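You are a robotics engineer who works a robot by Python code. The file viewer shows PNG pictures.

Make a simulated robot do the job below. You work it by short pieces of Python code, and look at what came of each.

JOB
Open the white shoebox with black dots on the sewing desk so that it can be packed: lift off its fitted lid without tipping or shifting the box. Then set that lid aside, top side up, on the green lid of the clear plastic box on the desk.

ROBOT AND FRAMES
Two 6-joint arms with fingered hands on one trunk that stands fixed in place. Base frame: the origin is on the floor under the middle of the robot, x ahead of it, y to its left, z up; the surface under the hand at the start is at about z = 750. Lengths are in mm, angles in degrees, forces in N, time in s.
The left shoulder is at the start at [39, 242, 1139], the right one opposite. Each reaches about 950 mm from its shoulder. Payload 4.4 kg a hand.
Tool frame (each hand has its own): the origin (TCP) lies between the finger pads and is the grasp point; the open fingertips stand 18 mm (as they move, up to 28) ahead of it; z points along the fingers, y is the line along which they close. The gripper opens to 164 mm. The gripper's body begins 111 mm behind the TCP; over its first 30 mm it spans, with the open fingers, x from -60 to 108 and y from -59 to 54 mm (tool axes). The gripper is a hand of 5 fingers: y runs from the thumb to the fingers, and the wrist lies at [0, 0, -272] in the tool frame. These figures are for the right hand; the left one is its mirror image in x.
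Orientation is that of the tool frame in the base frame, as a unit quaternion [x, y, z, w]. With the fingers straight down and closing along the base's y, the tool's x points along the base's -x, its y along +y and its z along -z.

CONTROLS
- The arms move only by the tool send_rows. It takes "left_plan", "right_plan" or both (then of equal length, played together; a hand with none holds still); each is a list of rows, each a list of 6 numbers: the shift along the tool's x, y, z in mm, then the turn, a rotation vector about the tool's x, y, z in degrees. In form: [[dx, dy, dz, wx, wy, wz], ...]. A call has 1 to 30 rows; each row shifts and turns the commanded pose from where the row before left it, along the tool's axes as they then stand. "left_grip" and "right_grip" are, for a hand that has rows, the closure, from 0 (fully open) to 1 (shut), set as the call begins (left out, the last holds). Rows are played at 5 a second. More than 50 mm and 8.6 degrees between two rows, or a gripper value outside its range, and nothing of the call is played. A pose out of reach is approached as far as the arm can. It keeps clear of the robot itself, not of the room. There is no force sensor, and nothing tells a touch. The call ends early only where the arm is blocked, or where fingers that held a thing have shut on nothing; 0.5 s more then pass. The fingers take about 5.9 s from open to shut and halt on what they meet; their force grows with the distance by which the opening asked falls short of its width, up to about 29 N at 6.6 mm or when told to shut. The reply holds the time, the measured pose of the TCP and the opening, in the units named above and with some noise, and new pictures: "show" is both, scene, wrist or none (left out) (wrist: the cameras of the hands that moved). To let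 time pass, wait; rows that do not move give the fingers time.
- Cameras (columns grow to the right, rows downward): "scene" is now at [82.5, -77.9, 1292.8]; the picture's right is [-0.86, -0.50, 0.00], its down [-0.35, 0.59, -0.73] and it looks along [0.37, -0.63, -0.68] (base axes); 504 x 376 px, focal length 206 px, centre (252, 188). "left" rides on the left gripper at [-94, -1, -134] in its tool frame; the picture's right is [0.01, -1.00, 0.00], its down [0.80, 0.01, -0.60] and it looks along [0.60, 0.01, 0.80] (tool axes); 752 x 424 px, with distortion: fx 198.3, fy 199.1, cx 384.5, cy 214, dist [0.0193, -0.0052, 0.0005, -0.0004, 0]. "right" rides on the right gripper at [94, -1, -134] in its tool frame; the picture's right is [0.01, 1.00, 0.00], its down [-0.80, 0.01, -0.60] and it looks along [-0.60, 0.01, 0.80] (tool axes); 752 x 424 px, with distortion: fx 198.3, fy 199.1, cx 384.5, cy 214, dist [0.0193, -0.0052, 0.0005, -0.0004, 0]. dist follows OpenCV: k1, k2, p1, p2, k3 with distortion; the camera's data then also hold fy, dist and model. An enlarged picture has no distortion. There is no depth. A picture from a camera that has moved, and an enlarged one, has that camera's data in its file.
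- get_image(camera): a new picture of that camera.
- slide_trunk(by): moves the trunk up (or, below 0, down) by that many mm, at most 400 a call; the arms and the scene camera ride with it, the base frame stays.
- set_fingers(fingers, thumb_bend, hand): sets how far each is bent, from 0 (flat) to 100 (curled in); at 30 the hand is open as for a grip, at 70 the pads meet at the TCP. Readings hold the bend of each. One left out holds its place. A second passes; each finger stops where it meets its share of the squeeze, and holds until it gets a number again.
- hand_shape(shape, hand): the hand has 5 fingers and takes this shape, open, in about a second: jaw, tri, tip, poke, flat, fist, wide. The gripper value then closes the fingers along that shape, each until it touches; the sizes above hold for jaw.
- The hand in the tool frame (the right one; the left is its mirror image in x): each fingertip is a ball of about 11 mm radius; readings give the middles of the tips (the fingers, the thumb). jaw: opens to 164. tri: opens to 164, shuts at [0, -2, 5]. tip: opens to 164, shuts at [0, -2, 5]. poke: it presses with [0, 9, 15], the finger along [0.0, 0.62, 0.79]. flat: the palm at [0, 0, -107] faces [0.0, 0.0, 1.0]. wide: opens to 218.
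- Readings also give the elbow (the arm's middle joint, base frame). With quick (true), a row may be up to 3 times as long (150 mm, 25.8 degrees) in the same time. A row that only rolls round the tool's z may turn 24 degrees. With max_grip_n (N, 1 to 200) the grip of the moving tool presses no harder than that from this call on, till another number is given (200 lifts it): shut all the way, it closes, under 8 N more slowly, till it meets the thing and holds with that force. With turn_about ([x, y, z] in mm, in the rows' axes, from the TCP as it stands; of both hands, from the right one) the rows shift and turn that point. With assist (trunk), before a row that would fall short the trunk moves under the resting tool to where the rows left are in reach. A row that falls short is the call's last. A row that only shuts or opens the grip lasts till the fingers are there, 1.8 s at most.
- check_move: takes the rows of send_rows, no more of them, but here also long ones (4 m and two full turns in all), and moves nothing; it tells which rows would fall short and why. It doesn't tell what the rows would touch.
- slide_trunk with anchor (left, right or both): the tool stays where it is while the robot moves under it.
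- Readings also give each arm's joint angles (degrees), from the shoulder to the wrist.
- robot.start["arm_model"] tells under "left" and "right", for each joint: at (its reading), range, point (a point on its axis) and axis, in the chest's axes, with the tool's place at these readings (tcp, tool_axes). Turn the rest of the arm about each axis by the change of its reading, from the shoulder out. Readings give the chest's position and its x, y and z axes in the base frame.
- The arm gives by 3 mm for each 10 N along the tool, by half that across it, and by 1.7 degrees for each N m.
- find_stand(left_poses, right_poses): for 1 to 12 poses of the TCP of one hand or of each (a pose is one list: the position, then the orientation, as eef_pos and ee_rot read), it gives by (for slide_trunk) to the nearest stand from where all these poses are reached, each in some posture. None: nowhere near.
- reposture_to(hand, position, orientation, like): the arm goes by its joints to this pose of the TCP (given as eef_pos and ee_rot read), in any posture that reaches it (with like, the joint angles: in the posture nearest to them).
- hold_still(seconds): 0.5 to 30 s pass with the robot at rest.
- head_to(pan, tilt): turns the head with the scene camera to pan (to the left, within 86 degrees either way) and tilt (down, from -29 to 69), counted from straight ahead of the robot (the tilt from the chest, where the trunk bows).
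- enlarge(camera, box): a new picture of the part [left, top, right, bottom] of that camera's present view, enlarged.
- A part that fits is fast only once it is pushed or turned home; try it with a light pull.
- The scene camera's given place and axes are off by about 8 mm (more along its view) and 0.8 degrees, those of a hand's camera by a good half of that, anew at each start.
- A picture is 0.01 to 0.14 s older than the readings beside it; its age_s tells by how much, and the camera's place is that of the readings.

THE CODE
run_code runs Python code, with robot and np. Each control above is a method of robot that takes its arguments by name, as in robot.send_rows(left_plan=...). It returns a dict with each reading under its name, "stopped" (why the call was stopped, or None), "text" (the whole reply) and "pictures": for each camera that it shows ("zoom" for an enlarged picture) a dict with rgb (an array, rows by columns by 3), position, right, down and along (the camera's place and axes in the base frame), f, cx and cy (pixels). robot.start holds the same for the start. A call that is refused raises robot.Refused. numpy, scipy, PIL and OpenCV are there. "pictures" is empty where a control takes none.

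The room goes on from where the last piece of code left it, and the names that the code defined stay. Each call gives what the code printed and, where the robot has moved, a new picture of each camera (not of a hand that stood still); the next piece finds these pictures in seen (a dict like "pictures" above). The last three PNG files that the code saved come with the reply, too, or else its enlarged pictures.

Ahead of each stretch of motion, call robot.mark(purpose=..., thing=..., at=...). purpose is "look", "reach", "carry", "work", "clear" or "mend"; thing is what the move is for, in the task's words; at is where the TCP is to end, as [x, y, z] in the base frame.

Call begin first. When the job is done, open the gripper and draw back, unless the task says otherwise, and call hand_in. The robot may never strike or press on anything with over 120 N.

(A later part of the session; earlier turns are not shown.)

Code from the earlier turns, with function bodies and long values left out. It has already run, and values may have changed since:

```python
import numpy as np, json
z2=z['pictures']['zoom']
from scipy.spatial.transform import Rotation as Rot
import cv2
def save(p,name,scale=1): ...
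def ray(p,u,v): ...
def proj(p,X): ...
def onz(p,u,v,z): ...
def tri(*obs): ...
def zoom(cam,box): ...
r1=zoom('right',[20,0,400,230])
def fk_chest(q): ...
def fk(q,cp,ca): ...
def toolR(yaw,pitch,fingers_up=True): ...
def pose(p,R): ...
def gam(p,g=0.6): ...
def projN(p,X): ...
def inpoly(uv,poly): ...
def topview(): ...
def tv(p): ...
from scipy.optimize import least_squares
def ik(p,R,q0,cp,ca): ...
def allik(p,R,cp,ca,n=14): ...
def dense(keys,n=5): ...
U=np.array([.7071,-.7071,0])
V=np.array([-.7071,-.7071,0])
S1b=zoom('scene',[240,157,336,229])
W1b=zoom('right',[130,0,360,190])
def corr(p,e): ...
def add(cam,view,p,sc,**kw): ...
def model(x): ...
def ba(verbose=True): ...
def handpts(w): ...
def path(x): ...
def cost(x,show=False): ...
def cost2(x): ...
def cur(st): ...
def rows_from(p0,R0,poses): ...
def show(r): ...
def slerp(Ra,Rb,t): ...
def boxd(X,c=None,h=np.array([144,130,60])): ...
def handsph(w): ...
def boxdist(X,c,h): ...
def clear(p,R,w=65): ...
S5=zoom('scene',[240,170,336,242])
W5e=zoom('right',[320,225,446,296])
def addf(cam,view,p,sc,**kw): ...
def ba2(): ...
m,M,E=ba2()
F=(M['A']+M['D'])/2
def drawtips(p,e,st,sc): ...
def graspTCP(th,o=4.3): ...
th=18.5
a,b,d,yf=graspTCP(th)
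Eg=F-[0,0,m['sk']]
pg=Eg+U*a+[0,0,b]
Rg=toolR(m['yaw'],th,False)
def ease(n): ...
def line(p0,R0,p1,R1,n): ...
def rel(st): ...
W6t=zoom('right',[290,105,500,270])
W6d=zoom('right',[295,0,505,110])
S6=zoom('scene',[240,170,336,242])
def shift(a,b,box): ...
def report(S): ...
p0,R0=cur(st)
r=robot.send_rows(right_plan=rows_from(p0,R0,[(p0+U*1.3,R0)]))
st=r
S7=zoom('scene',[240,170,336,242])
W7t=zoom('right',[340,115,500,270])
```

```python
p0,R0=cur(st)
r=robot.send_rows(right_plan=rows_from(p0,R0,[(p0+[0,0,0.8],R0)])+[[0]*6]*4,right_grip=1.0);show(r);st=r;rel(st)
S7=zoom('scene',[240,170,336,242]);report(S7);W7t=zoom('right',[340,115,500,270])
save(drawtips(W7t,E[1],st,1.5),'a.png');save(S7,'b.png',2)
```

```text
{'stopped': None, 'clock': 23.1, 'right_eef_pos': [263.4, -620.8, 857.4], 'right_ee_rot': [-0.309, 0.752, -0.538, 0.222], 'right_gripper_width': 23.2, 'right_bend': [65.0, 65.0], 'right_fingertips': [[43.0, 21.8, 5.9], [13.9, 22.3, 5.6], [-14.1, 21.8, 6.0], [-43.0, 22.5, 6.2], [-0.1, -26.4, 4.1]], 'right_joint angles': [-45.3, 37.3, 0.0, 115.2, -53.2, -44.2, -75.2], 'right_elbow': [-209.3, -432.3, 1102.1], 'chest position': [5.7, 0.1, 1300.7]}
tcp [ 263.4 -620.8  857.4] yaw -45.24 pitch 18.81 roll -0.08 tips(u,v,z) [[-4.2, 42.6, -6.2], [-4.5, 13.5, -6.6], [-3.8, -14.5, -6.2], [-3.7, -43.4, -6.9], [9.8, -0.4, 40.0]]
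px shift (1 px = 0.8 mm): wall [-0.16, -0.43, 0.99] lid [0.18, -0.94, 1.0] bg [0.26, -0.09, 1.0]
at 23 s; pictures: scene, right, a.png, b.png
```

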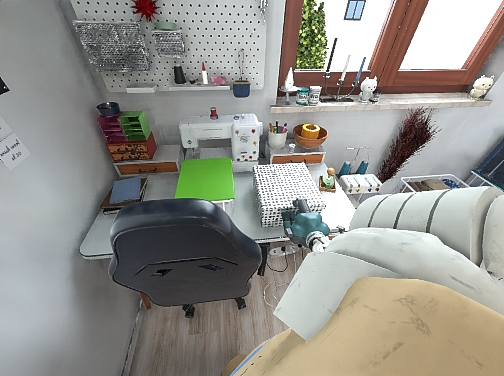

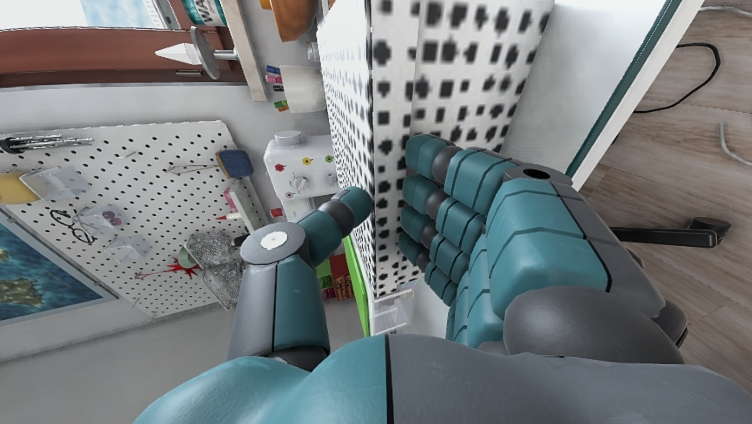

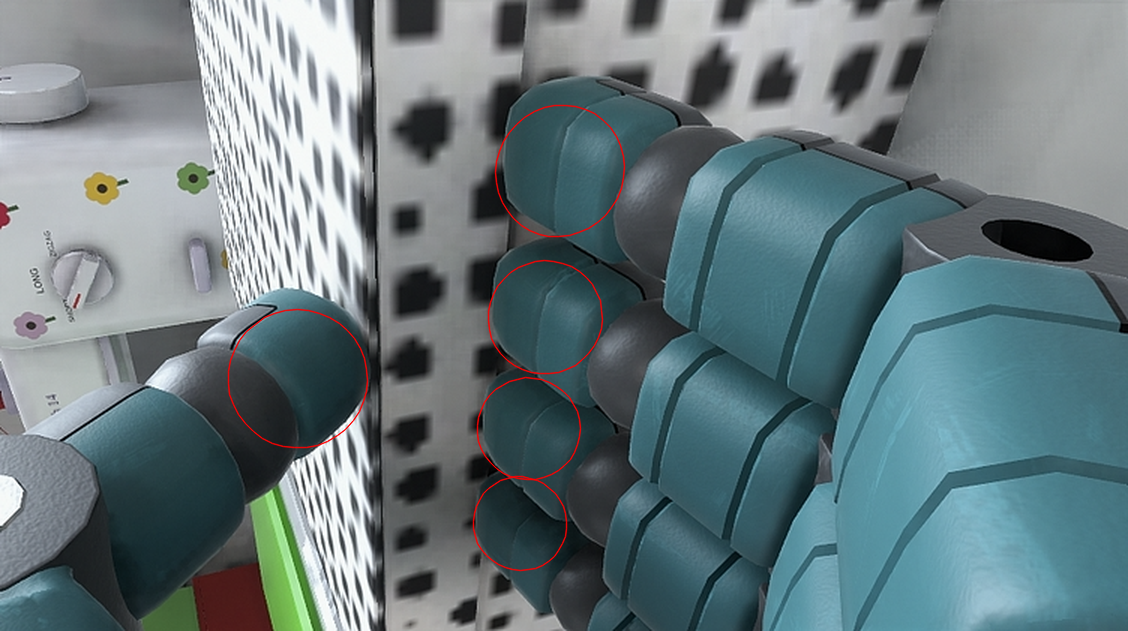

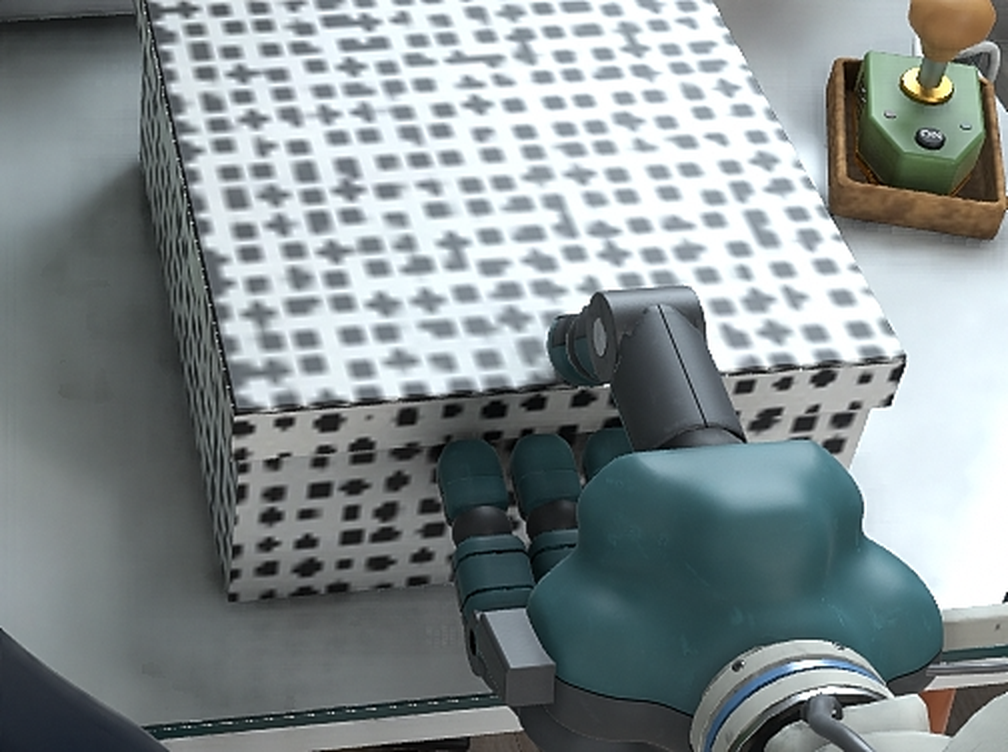

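```python
W8d=zoom('right',[295,0,505,110]);stg=st;pG,RG_=cur(st)
p0,R0=cur(st);p1=p0-U*0.8+[0,0,15]
robot.mark(purpose='work',thing='lift the lid off the dotted shoebox',at=[float(x) for x in p0+[0,0,65]])
r=robot.send_rows(right_plan=rows_from(p0,R0,line(p0,R0,p1,R0,6)));show(r);st=r;rel(st)
S9=zoom('scene',[240,170,336,242]);report(S9);W9d=zoom('right',[295,0,505,110]);W9t=zoom('right',[340,115,500,270])
save(np.vstack([W8d['rgb'],W9d['rgb']]),'a.png',1.5);save(S9,'b.png',2);save(W9t,'c.png',1.5)
```

```text
{'stopped': None, 'clock': 24.8, 'right_eef_pos': [261.9, -621.5, 872.1], 'right_ee_rot': [-0.309, 0.751, -0.54, 0.223], 'right_gripper_width': 18.1, 'right_bend': [66.0, 66.0], 'right_fingertips': [[43.3, 19.6, 6.2], [14.1, 19.4, 5.6], [-14.3, 19.4, 6.4], [-43.1, 19.2, 5.5], [0.2, -17.8, 0.8]], 'right_joint angles': [-46.5, 39.3, 0.0, 117.6, -51.9, -46.0, -75.1], 'right_elbow': [-211.9, -439.8, 1112.0], 'chest position': [4.3, 1.1, 1299.5]}
tcp [ 261.9 -621.5  872.1] yaw -45.20 pitch 18.54 roll -0.07 tips(u,v,z) [[-3.6, 44.4, 10.5], [-4.0, 15.2, 10.9], [-3.2, -13.2, 10.7], [-3.8, -42.0, 11.2], [3.3, 1.4, 47.7]]
px shift (1 px = 0.8 mm): wall [-0.59, -2.95, 0.99] lid None bg [0.3, -0.1, 1.0]
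at 25 s; pictures: scene, right, a.png, b.png, c.png
```

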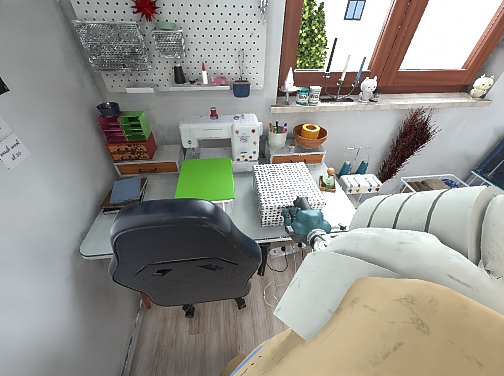

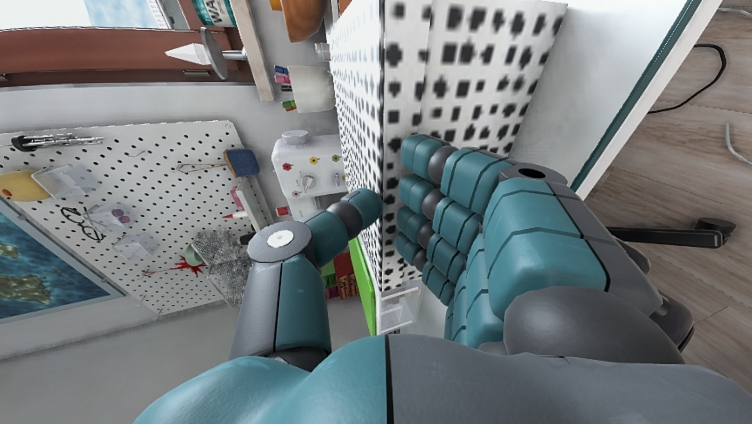

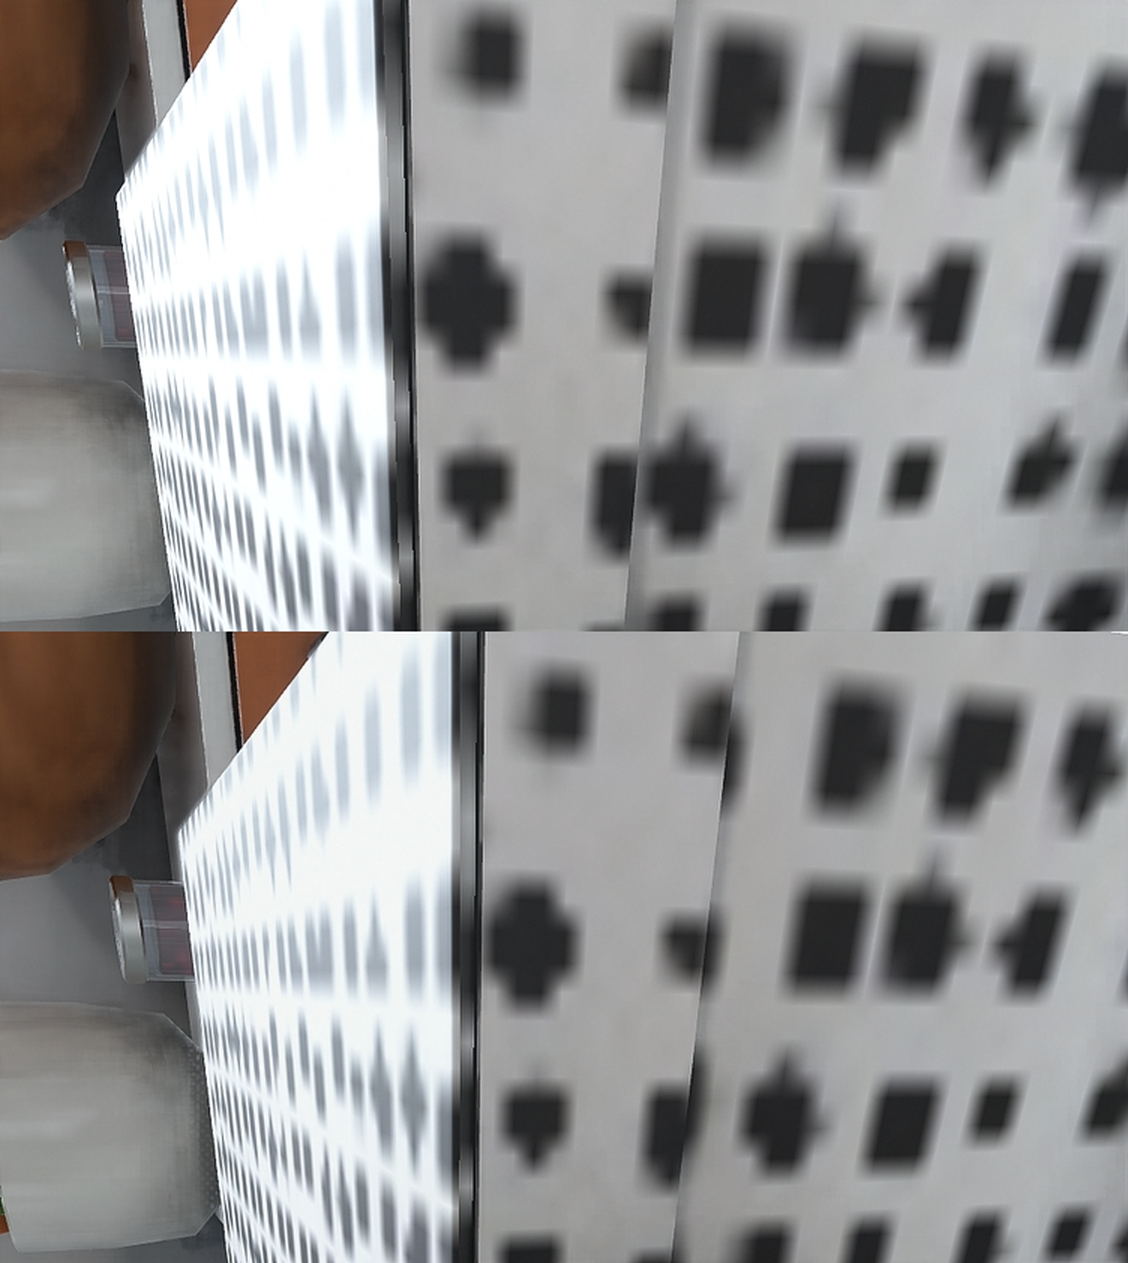

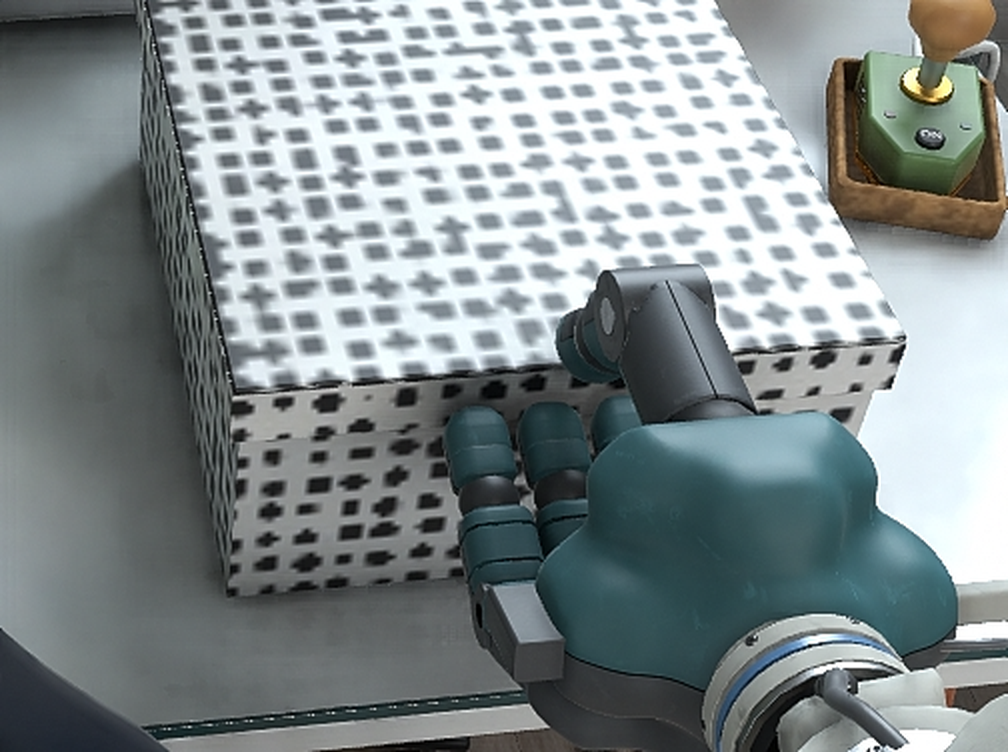

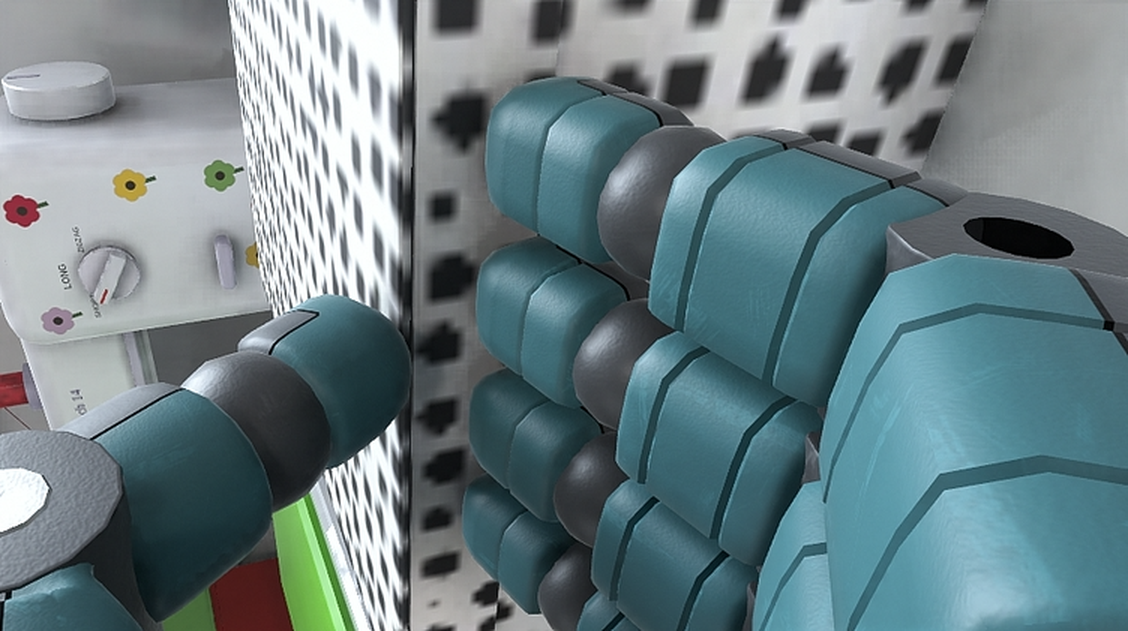

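```python
g=robot.get_image(camera='right');print(g['text'])
S10=zoom('scene',[240,157,336,229]);W10=zoom('right',[330,215,456,320]);W10t=zoom('right',[360,110,486,190])
print('box wall',shift(S1b,S10,(250,640,400,725)),'bg',shift(S1b,S10,(850,170,1000,350)))
save(S10,'a.png',2);save(W10,'b.png',1.5);save(W10t,'c.png',1.5)
```

```text
taken
box wall [-3.07, -2.96, 0.99] bg [-2.32, 0.22, 0.99]
at 25 s; pictures: a.png, b.png, c.png
```

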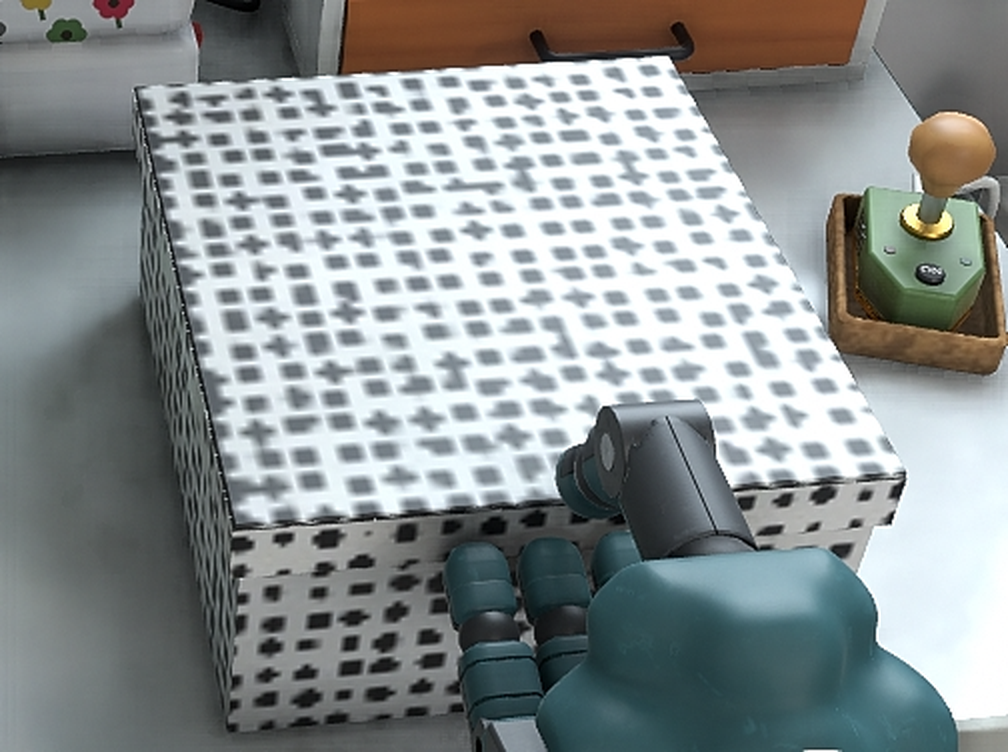

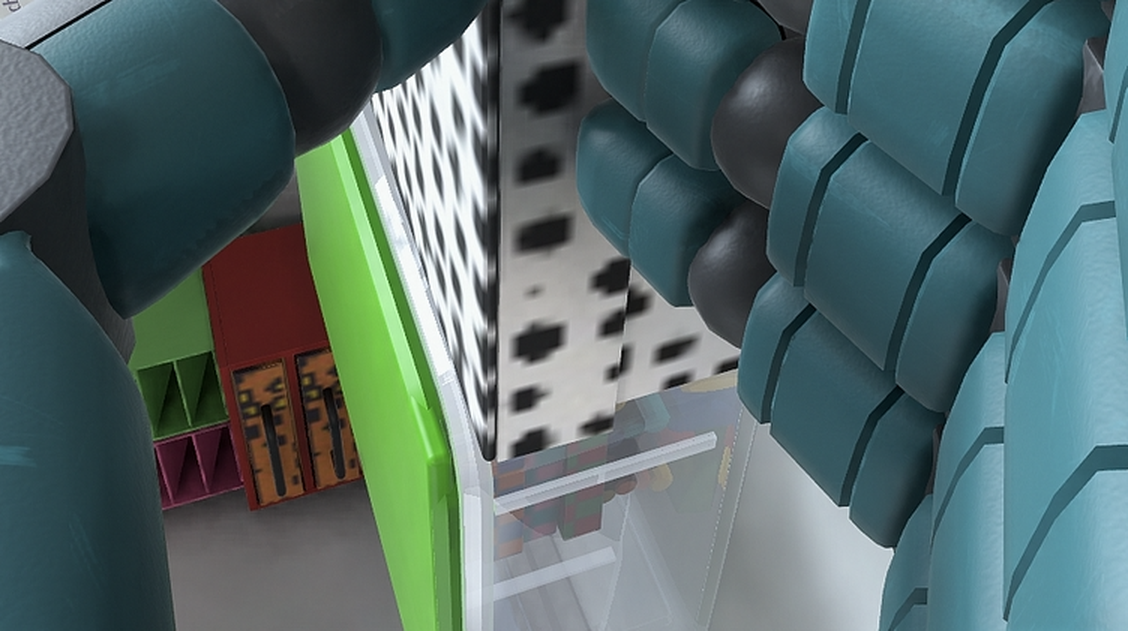

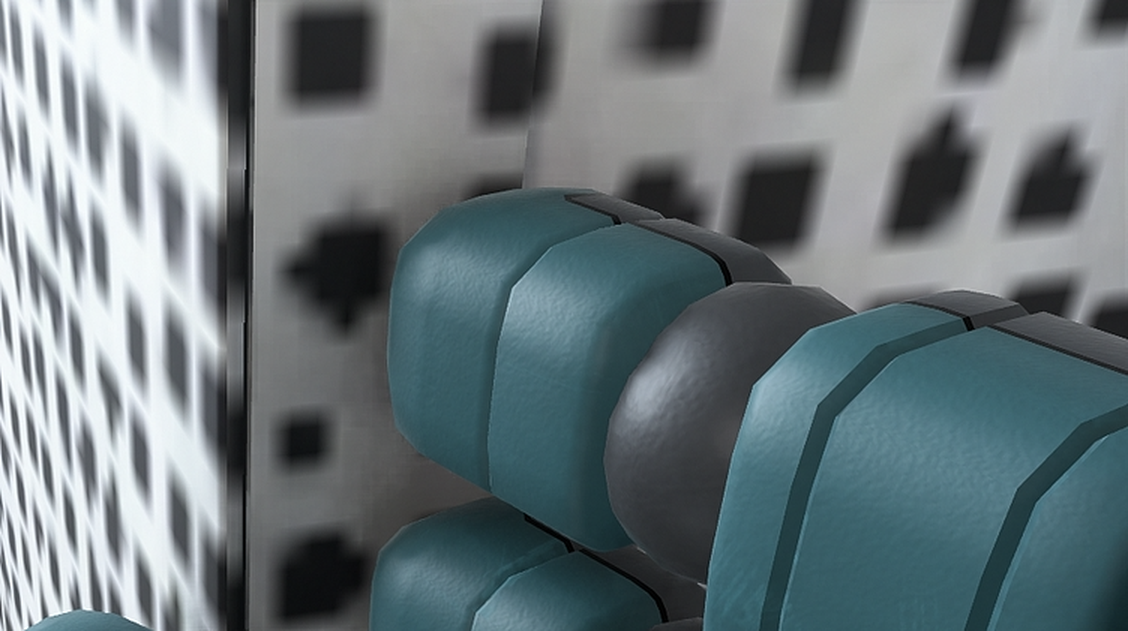

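```python
LC={k:np.array([(M[k]-Eg)@U,(M[k]-Eg)@V,M[k][2]-Eg[2]]) for k in ('A','B','C','D','As','Bs','Cs','Ds')}
UVZ=np.column_stack([U,V,[0,0,1]])
def lidfit(obs,x0=np.zeros(6),quiet=False):
    def P_(x,k): return Eg+x[:3]+Rot.from_rotvec(np.radians(x[3:])).apply(UVZ@LC[k])
    def res(x):
        r=[]
        for p,e,sc,d in obs:
            pc=corr(p,E[e])
            for k,uv in d.items():
                o,dd=ray(pc,uv[0]/sc,uv[1]/sc);w=P_(x,k)-o;r+=list(w-(w@dd)*dd)
        return np.array(r)
    so=least_squares(res,x0)
    out={k:P_(so.x,k) for k in LC}
    if not quiet: print('rms',np.sqrt(np.mean(so.fun**2)).round(2),{k:(UVZ.T@(v-Eg)-LC[k]).round(1).tolist() for k,v in out.items()})
    return so.x,out
lidfit([(S1b,0,2,dict(A=(239,550),B=(138,90),C=(677,58),D=(913,494),Ds=(897,543))),(W5e,1,1.5,dict(A=(377,350),As=(547,305))),(W8d,1,1.5,dict(C=(117,196)))])
lidfit([(S10,0,2,dict(A=(232,528),B=(133,88),C=(668,56),D=(904,474),Ds=(890,523))),(W10,1,1.5,dict(A=(484,464),As=(613,429))),(W9d,1,1.5,dict(C=(178,834-631)))])
print(UVZ.T@(onz(corr(S10,E[0]),228/2,732/2,m['z0'])-onz(corr(S5,E[0]),229/2,602/2,m['z0'])))
print('drawer handle',tri((corr(S1b,E[0]),540/2,33/2),(corr(W1b,E[1]),317/1.5,450/1.5)), 'drawer corner',tri((corr(r1,E[1]),432/1.5,557/1.5),(corr(W1b,E[1]),434/1.5,559/1.5),(corr(z2,E[0]),156,42)))
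```

```text
rms 0.3 {'A': [0.5, -0.3, -0.6], 'B': [0.5, 0.3, -0.8], 'C': [-0.0, 0.3, -0.3], 'D': [-0.0, -0.3, -0.1], 'As': [0.5, -0.2, -0.6], 'Bs': [0.5, 0.4, -0.8], 'Cs': [-0.0, 0.4, -0.3], 'Ds': [-0.0, -0.2, -0.1]}
rms 0.34 {'A': [6.6, -0.2, 5.3], 'B': [6.5, 0.4, -2.3], 'C': [6.0, 0.4, -2.4], 'D': [6.1, -0.2, 5.2], 'As': [5.9, -0.2, 5.3], 'Bs': [5.8, 0.4, -2.3], 'Cs': [5.3, 0.4, -2.4], 'Ds': [5.4, -0.2, 5.2]}
[ 3.2 -0.   0. ]
drawer handle (array([ 485. , -998.6,  795.1]), [0.1, 0.1]) drawer corner (array([ 566. , -930.1,  820.7]), [0.9, 0.3, 1.1])
at 25 s; pictures: none, as the robot has not moved
```

```python
def tcp_for(fu,fz,th,yf,zt=5.9):
    R=toolR(m['yaw'],th,False);return Eg+U*fu+[0,0,fz]-R@np.array([0,yf,zt]),R
p0,R0=cur(st);p2,R2=tcp_for(-2.6,-12.5,17,28.5)
p1=p2-U*4
robot.mark(purpose='mend',thing='lid of the dotted shoebox',at=[float(x) for x in p2])
ps=line(p0,R0,p1,R2,7)+line(p1,R2,p2,R2,3)
r=robot.send_rows(right_plan=rows_from(p0,R0,ps),right_grip=0.79,max_grip_n=5);show(r);st=r;rel(st)
S11=zoom('scene',[240,170,336,242]);report(S11);W11t=zoom('right',[340,115,500,270])
save(drawtips(W11t,E[1],st,1.5),'a.png')
```

```text
{'stopped': None, 'clock': 27.1, 'right_eef_pos': [265.6, -621.2, 859.1], 'right_ee_rot': [-0.307, 0.742, -0.551, 0.228], 'right_gripper_width': 33.9, 'right_bend': [62.0, 62.0], 'right_fingertips': [[43.4, 27.6, 6.9], [13.5, 27.7, 7.3], [-13.9, 27.6, 6.9], [-43.1, 27.9, 6.7], [-0.6, -31.4, 2.8]], 'right_joint angles': [-44.7, 35.8, 0.0, 113.7, -57.8, -43.3, -72.7], 'right_elbow': [-206.6, -426.7, 1095.1], 'chest position': [4.2, 1.3, 1299.5]}
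tcp [ 265.6 -621.2  859.1] yaw -45.04 pitch 16.80 roll -0.00 tips(u,v,z) [[-2.1, 41.7, -10.3], [-1.7, 11.8, -10.6], [-2.1, -15.6, -10.3], [-2.3, -44.8, -10.6], [11.0, -2.3, 47.3]]
px shift (1 px = 0.8 mm): wall [-0.64, -3.22, 0.99] lid [-1.01, -2.84, 0.99] bg [0.23, -0.08, 1.0]
at 27 s; pictures: scene, right, a.png
```

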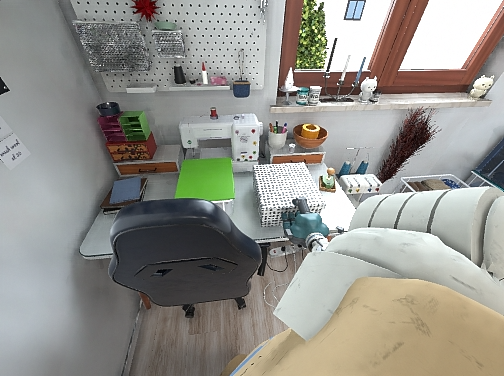

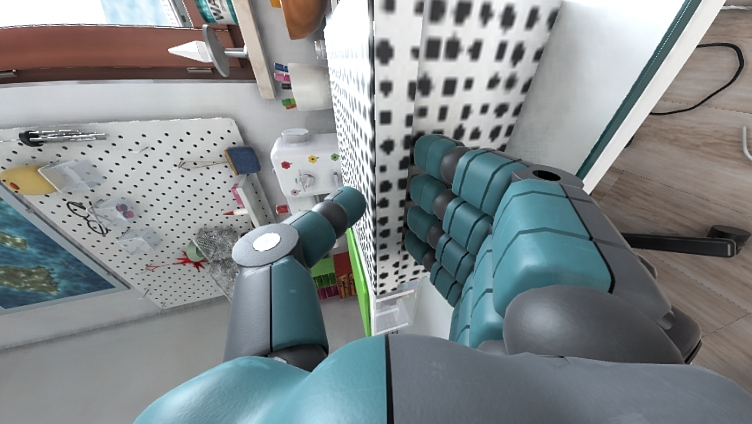

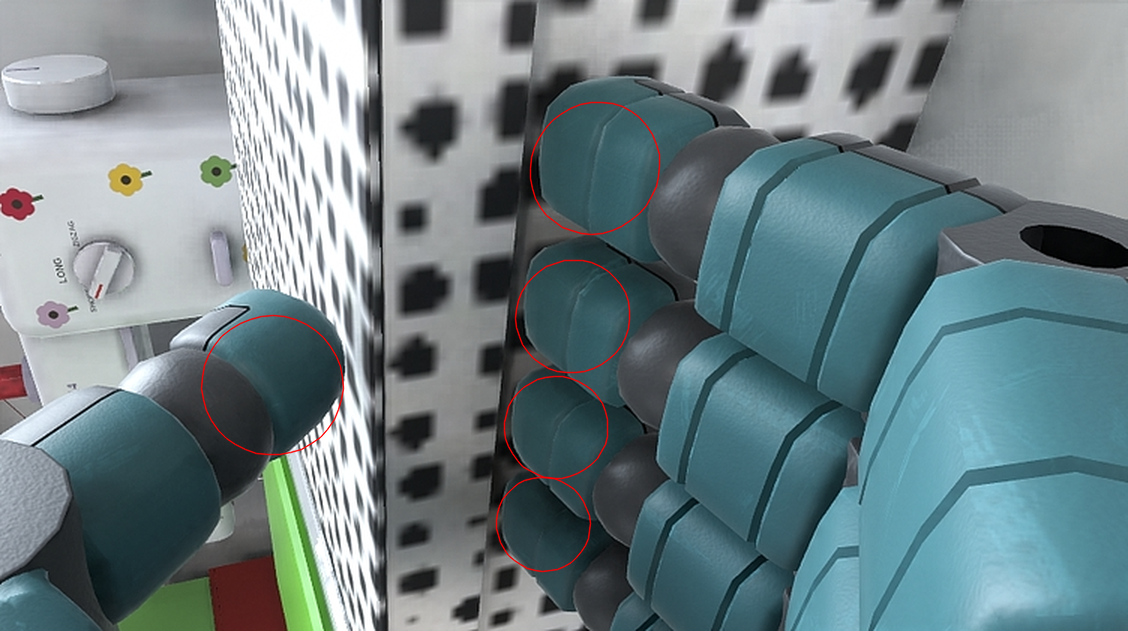

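```python
pc5=corr(S5,E[0]);Xl=onz(pc5,185,132,m['zt']);o_,d_=ray(pc5,161,272);Xw=o_+d_*((Eg@U+4.3-o_@U)/(d_@U))
Jl=np.column_stack([proj(pc5,Xl+a)-proj(pc5,Xl) for a in (U,V)]);Jw=np.column_stack([proj(pc5,Xw+a)-proj(pc5,Xw) for a in (U,V)])
def report(S):
    bg=np.array(shift(S5,S,(850,40,1000,220))[:2]);w=shift(S5,S,(245,500,400,590));l=shift(S5,S,(240,150,500,380))
    print('box mm (u,v)',None if w is None else np.linalg.solve(Jw,np.array(w[:2])-bg-[-.1,.27]),'lid',None if l is None else np.linalg.solve(Jl,np.array(l[:2])-bg-[-.1,.17]),'bg',bg)
report(S7);report(S9);report(S11)
r=robot.set_fingers(hand='right',thumb_bend=68);show(r);st=r;rel(st)
S12=zoom('scene',[240,170,336,242]);report(S12);W12t=zoom('right',[340,115,500,270])
p0,R0=cur(st);fc=p0+R0@np.array([0,28.5,6.2]);R1=toolR(m['yaw'],10.5,False)
ps=[]
for t in ease(5):
    R=slerp(R0,R1,t);ps.append((fc+np.array([0,0,-1.5])*t-R@np.array([0,28.5,6.2]),R))
r=robot.send_rows(right_plan=rows_from(p0,R0,ps));show(r);st=r;rel(st)
S13=zoom('scene',[240,170,336,242]);report(S13);W13t=zoom('right',[340,115,500,270])
save(W12t,'a.png',1.5);save(drawtips(W13t,E[1],st,1.5),'b.png');save(S13,'c.png',2)
```

```text
box mm (u,v) [ 0.6 -0.1] lid [1.1 0.3] bg [ 0.3 -0.1]
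box mm (u,v) [ 3.2 -0. ] lid None bg [ 0.3 -0.1]
box mm (u,v) [3.5 0.1] lid [ 3.4 -0.2] bg [ 0.2 -0.1]
{'stopped': None, 'clock': 28.4, 'right_eef_pos': [265.6, -621.0, 859.5], 'right_ee_rot': [-0.307, 0.742, -0.551, 0.228], 'right_gripper_width': 53.5, 'right_bend': [62.0, 66.0], 'right_fingertips': [[43.4, 27.6, 6.9], [13.5, 27.7, 7.3], [-13.9, 27.6, 6.9], [-43.1, 27.9, 6.7], [-0.6, -25.2, 4.5]], 'right_joint angles': [-44.7, 35.8, 0.0, 113.8, -57.8, -43.4, -72.7], 'right_elbow': [-206.6, -426.7, 1095.1], 'chest position': [4.2, 1.5, 1299.5]}
tcp [ 265.6 -621.   859.5] yaw -45.04 pitch 16.80 roll -0.00 tips(u,v,z) [[-2.3, 41.6, -9.9], [-1.9, 11.7, -10.2], [-2.2, -15.7, -9.9], [-2.5, -44.9, -10.2], [10.7, -2.4, 41.3]]
box mm (u,v) [3.5 0.1] lid [ 3.2 -0.2] bg [ 0.2 -0. ]
{'stopped': None, 'clock': 29.6, 'right_eef_pos': [263.6, -619.7, 858.9], 'right_ee_rot': [-0.295, 0.711, -0.589, 0.245], 'right_gripper_width': 51.9, 'right_bend': [62.0, 67.0], 'right_fingertips': [[43.4, 27.6, 6.9], [13.5, 27.7, 7.3], [-13.9, 27.6, 6.9], [-43.1, 27.9, 6.7], [-0.5, -23.6, 3.8]], 'right_joint angles': [-43.5, 31.0, 0.0, 109.4, -72.6, -42.2, -63.6], 'right_elbow': [-206.1, -401.4, 1073.7], 'chest position': [4.3, 0.3, 1300.0]}
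tcp [ 263.6 -619.7  858.9] yaw -44.88 pitch 10.70 roll -0.05 tips(u,v,z) [[-1.5, 42.1, -10.6], [-1.1, 12.2, -10.7], [-1.6, -15.2, -10.5], [-1.9, -44.4, -10.8], [4.9, -1.8, 40.4]]
box mm (u,v) [3.4 0.1] lid [ 2.3 -0.3] bg [0.3 0.1]
at 30 s; pictures: scene, right, a.png, b.png, c.png
```

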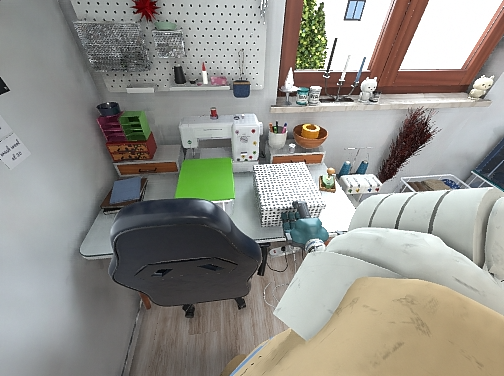

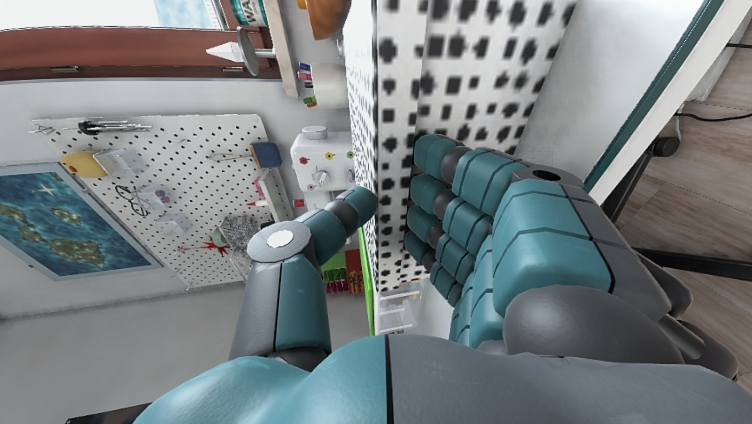

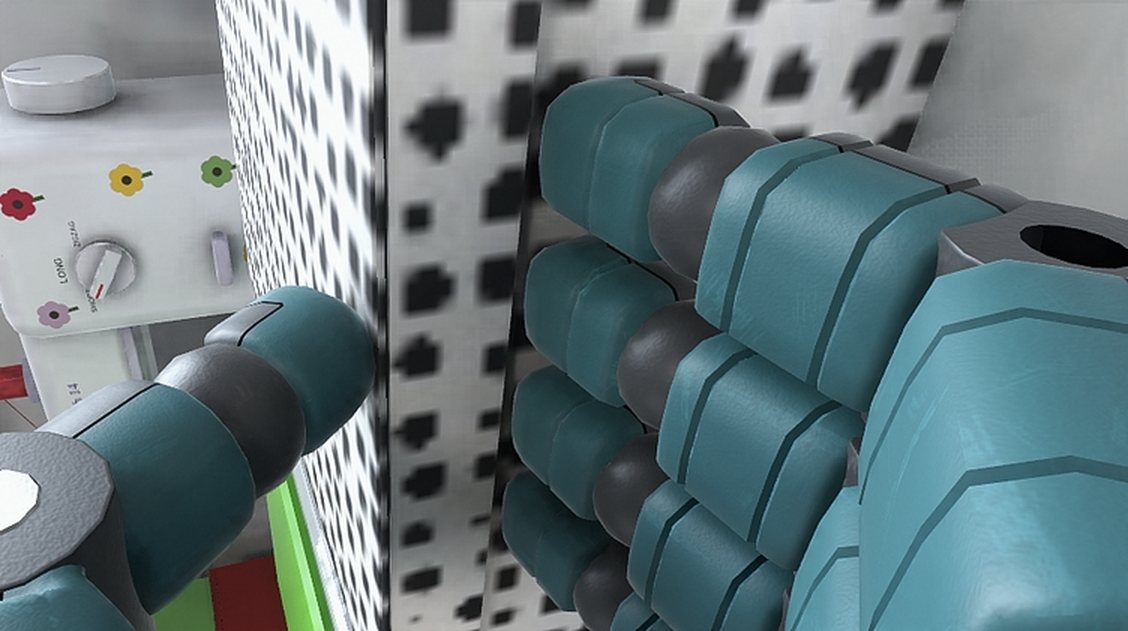

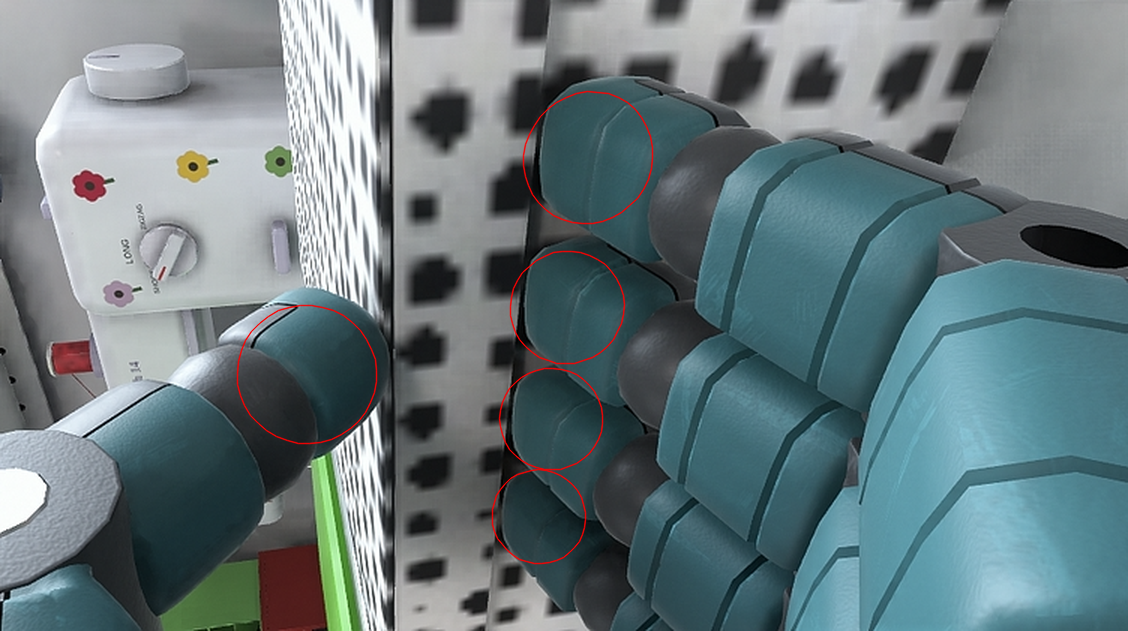

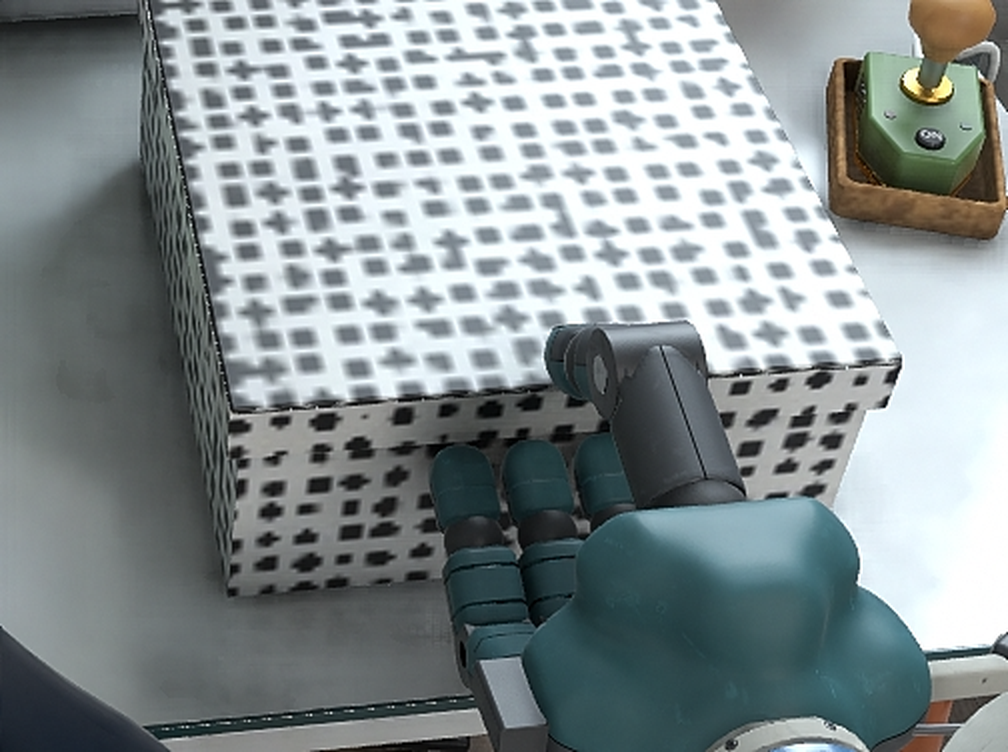

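```python
W13=zoom('right',[330,245,456,316]);W13d=zoom('right',[330,0,600,130]);save(W13,'a.png',1.5);save(W13d,'b.png',1.5)
S13f=zoom('scene',[240,157,336,229]);save(S13f,'c.png',2)
```

```text
at 30 s; pictures: a.png, b.png, c.png
```

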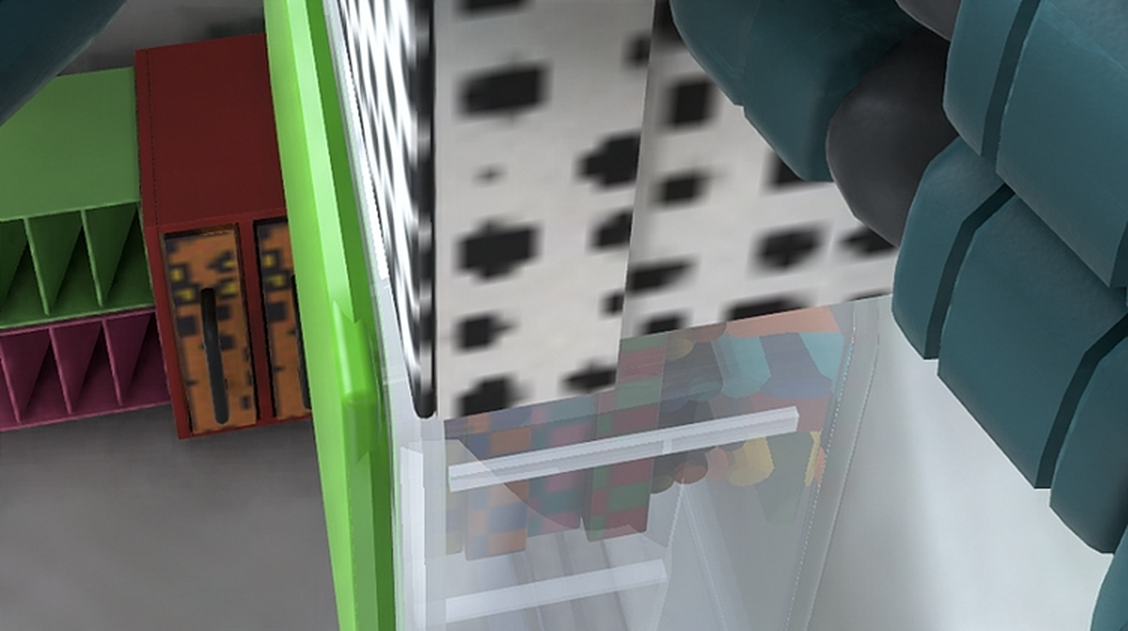

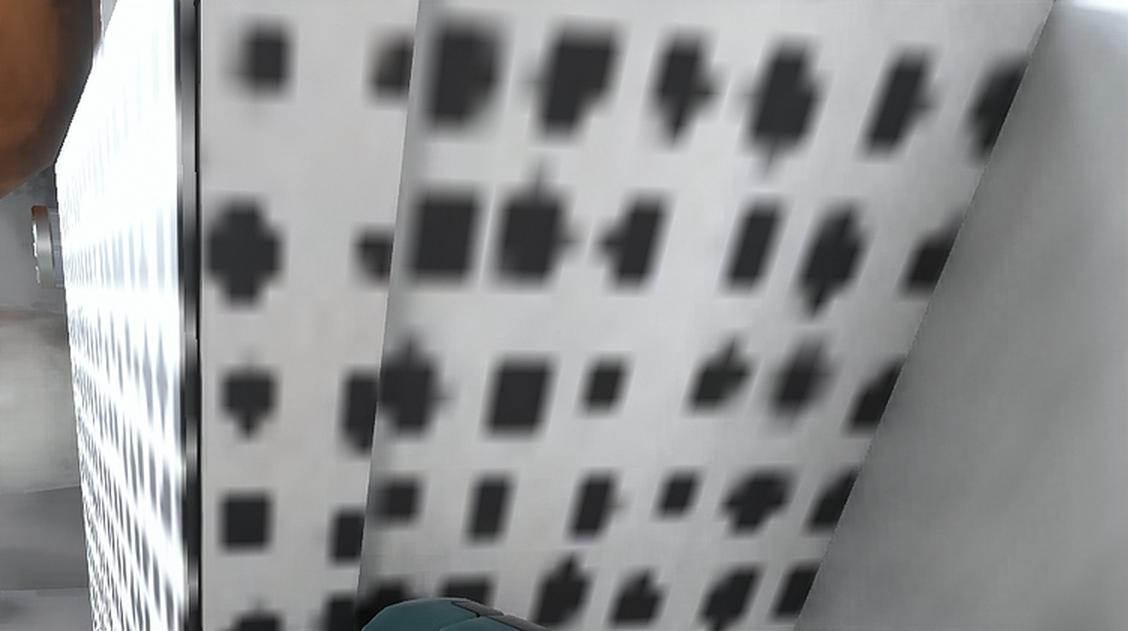

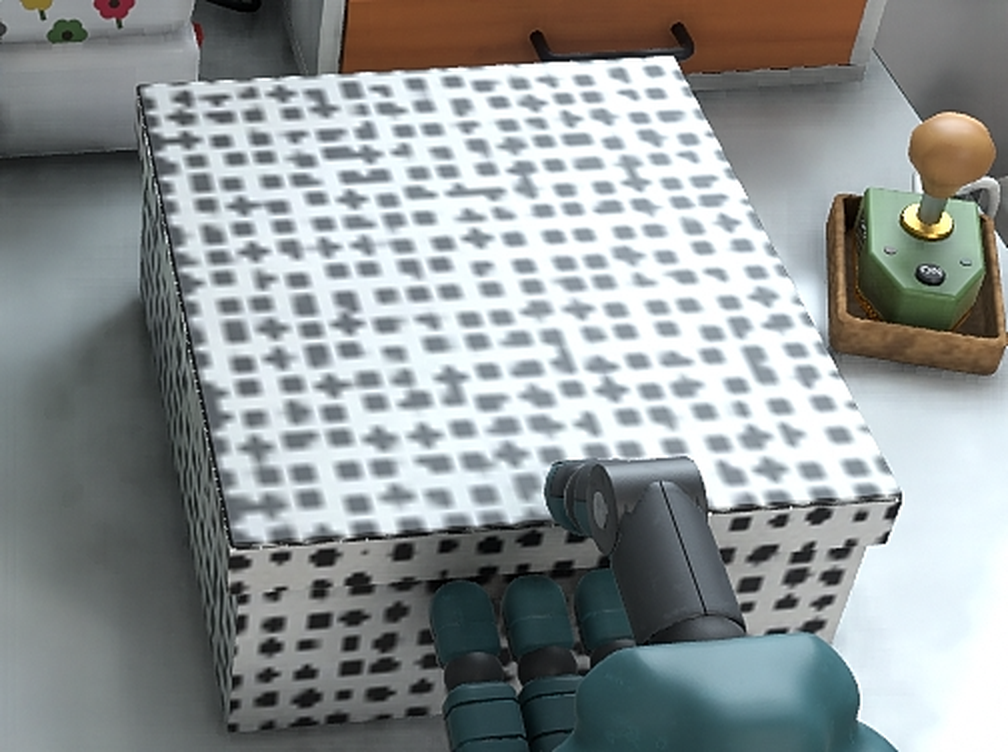

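```python
x,out=lidfit([(S13f,0,2,dict(A=(229,547),B=(137,86),C=(674,56),D=(901,493),Ds=(886,542))),(W13,1,1.5,dict(A=(417,420),As=(614,391))),(W13d,1,1.5,dict(C=(55,167)))])
def step(p,a,b):
    pc=corr(p,E[1]);o,d1=ray(pc,a[0]/1.5,a[1]/1.5);_,d2=ray(pc,b[0]/1.5,b[1]/1.5)
    a1=np.arctan2(-d1@V,d1@U);a2=np.arctan2(-d2@V,d2@U);D=np.linalg.norm((M['A']-o)[:2])
    return round(D*(a1-a2),2),round(np.degrees(a1),1)
print(step(W5e,(547,305),(549,263)),step(W10,(613,429),(616,403)),step(W13,(614,391),(620,340)))
```

```text
rms 0.27 {'A': [4.4, -1.4, -2.5], 'B': [4.3, 1.6, 0.0], 'C': [1.7, 1.5, 1.1], 'D': [1.7, -1.4, -1.4], 'As': [4.6, -1.3, -2.5], 'Bs': [4.6, 1.7, 0.0], 'Cs': [1.9, 1.7, 1.1], 'Ds': [1.9, -1.3, -1.4]}
(np.float64(6.29), np.float64(51.4)) (np.float64(4.72), np.float64(59.4)) (np.float64(6.42), np.float64(58.8))
at 30 s; pictures: none, as the robot has not moved
```

```python
def look(tag=None):
    S=zoom('scene',[240,170,336,242]);report(S)
    return dict(S=S,Sf=zoom('scene',[240,150,336,222]),t=zoom('right',[340,115,500,270]),a=zoom('right',[330,245,456,316]),d=zoom('right',[330,0,600,130]))
r=robot.set_fingers(hand='right',fingers=64,thumb_bend=68.5);show(r);st=r;rel(st);L14=look()
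p0,R0=cur(st);p1=p0-U*0.6+[0,0,10]
robot.mark(purpose='work',thing='lift the lid off the dotted shoebox',at=[float(x) for x in p0+[0,0,65]])
r=robot.send_rows(right_plan=rows_from(p0,R0,line(p0,R0,p1,R0,4)),max_grip_n=200);show(r);st=r;rel(st);L15=look()
save(np.vstack([L14['d']['rgb'],L15['d']['rgb']]),'a.png',1.5);save(np.vstack([L14['t']['rgb'],L15['t']['rgb']]),'b.png',1.5);save(L15['Sf'],'c.png',2)
```

```text
{'stopped': None, 'clock': 31.0, 'right_eef_pos': [263.9, -619.3, 857.1], 'right_ee_rot': [-0.293, 0.711, -0.59, 0.245], 'right_gripper_width': 48.9, 'right_bend': [64.0, 67.0], 'right_fingertips': [[42.9, 23.8, 7.3], [13.8, 23.5, 7.0], [-13.7, 24.1, 6.4], [-42.1, 23.5, 7.5], [-0.5, -23.6, 3.8]], 'right_joint angles': [-43.5, 30.7, 0.0, 109.1, -73.2, -42.2, -63.1], 'right_elbow': [-205.4, -399.2, 1073.0], 'chest position': [4.2, 0.4, 1299.9]}
tcp [ 263.9 -619.3  857.1] yaw -45.05 pitch 10.56 roll -0.15 tips(u,v,z) [[-0.5, 41.0, -8.8], [-0.7, 11.9, -8.4], [-1.4, -15.6, -8.8], [-0.1, -44.0, -8.3], [4.8, -2.2, 38.6]]
box mm (u,v) [3.5 0.4] lid [ 2.6 -0.1] bg [0.1 0.1]
{'stopped': None, 'clock': 32.3, 'right_eef_pos': [262.8, -618.6, 868.5], 'right_ee_rot': [-0.294, 0.711, -0.59, 0.244], 'right_gripper_width': 44.5, 'right_bend': [64.0, 68.0], 'right_fingertips': [[43.0, 22.5, 7.2], [13.3, 22.4, 6.9], [-13.8, 22.4, 6.7], [-43.0, 22.8, 6.7], [0.0, -18.1, 4.2]], 'right_joint angles': [-44.3, 31.6, 0.0, 110.9, -71.7, -43.0, -64.3], 'right_elbow': [-210.4, -403.1, 1079.4], 'chest position': [4.2, 0.0, 1300.0]}
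tcp [ 262.8 -618.6  868.5] yaw -45.07 pitch 10.63 roll -0.00 tips(u,v,z) [[-1.7, 41.5, 4.0], [-1.9, 11.8, 4.2], [-2.1, -15.3, 4.2], [-2.1, -44.5, 3.8], [2.9, -1.5, 44.5]]
box mm (u,v) None lid None bg [ 0.1 -0. ]
at 32 s; pictures: scene, right, a.png, b.png, c.png
```

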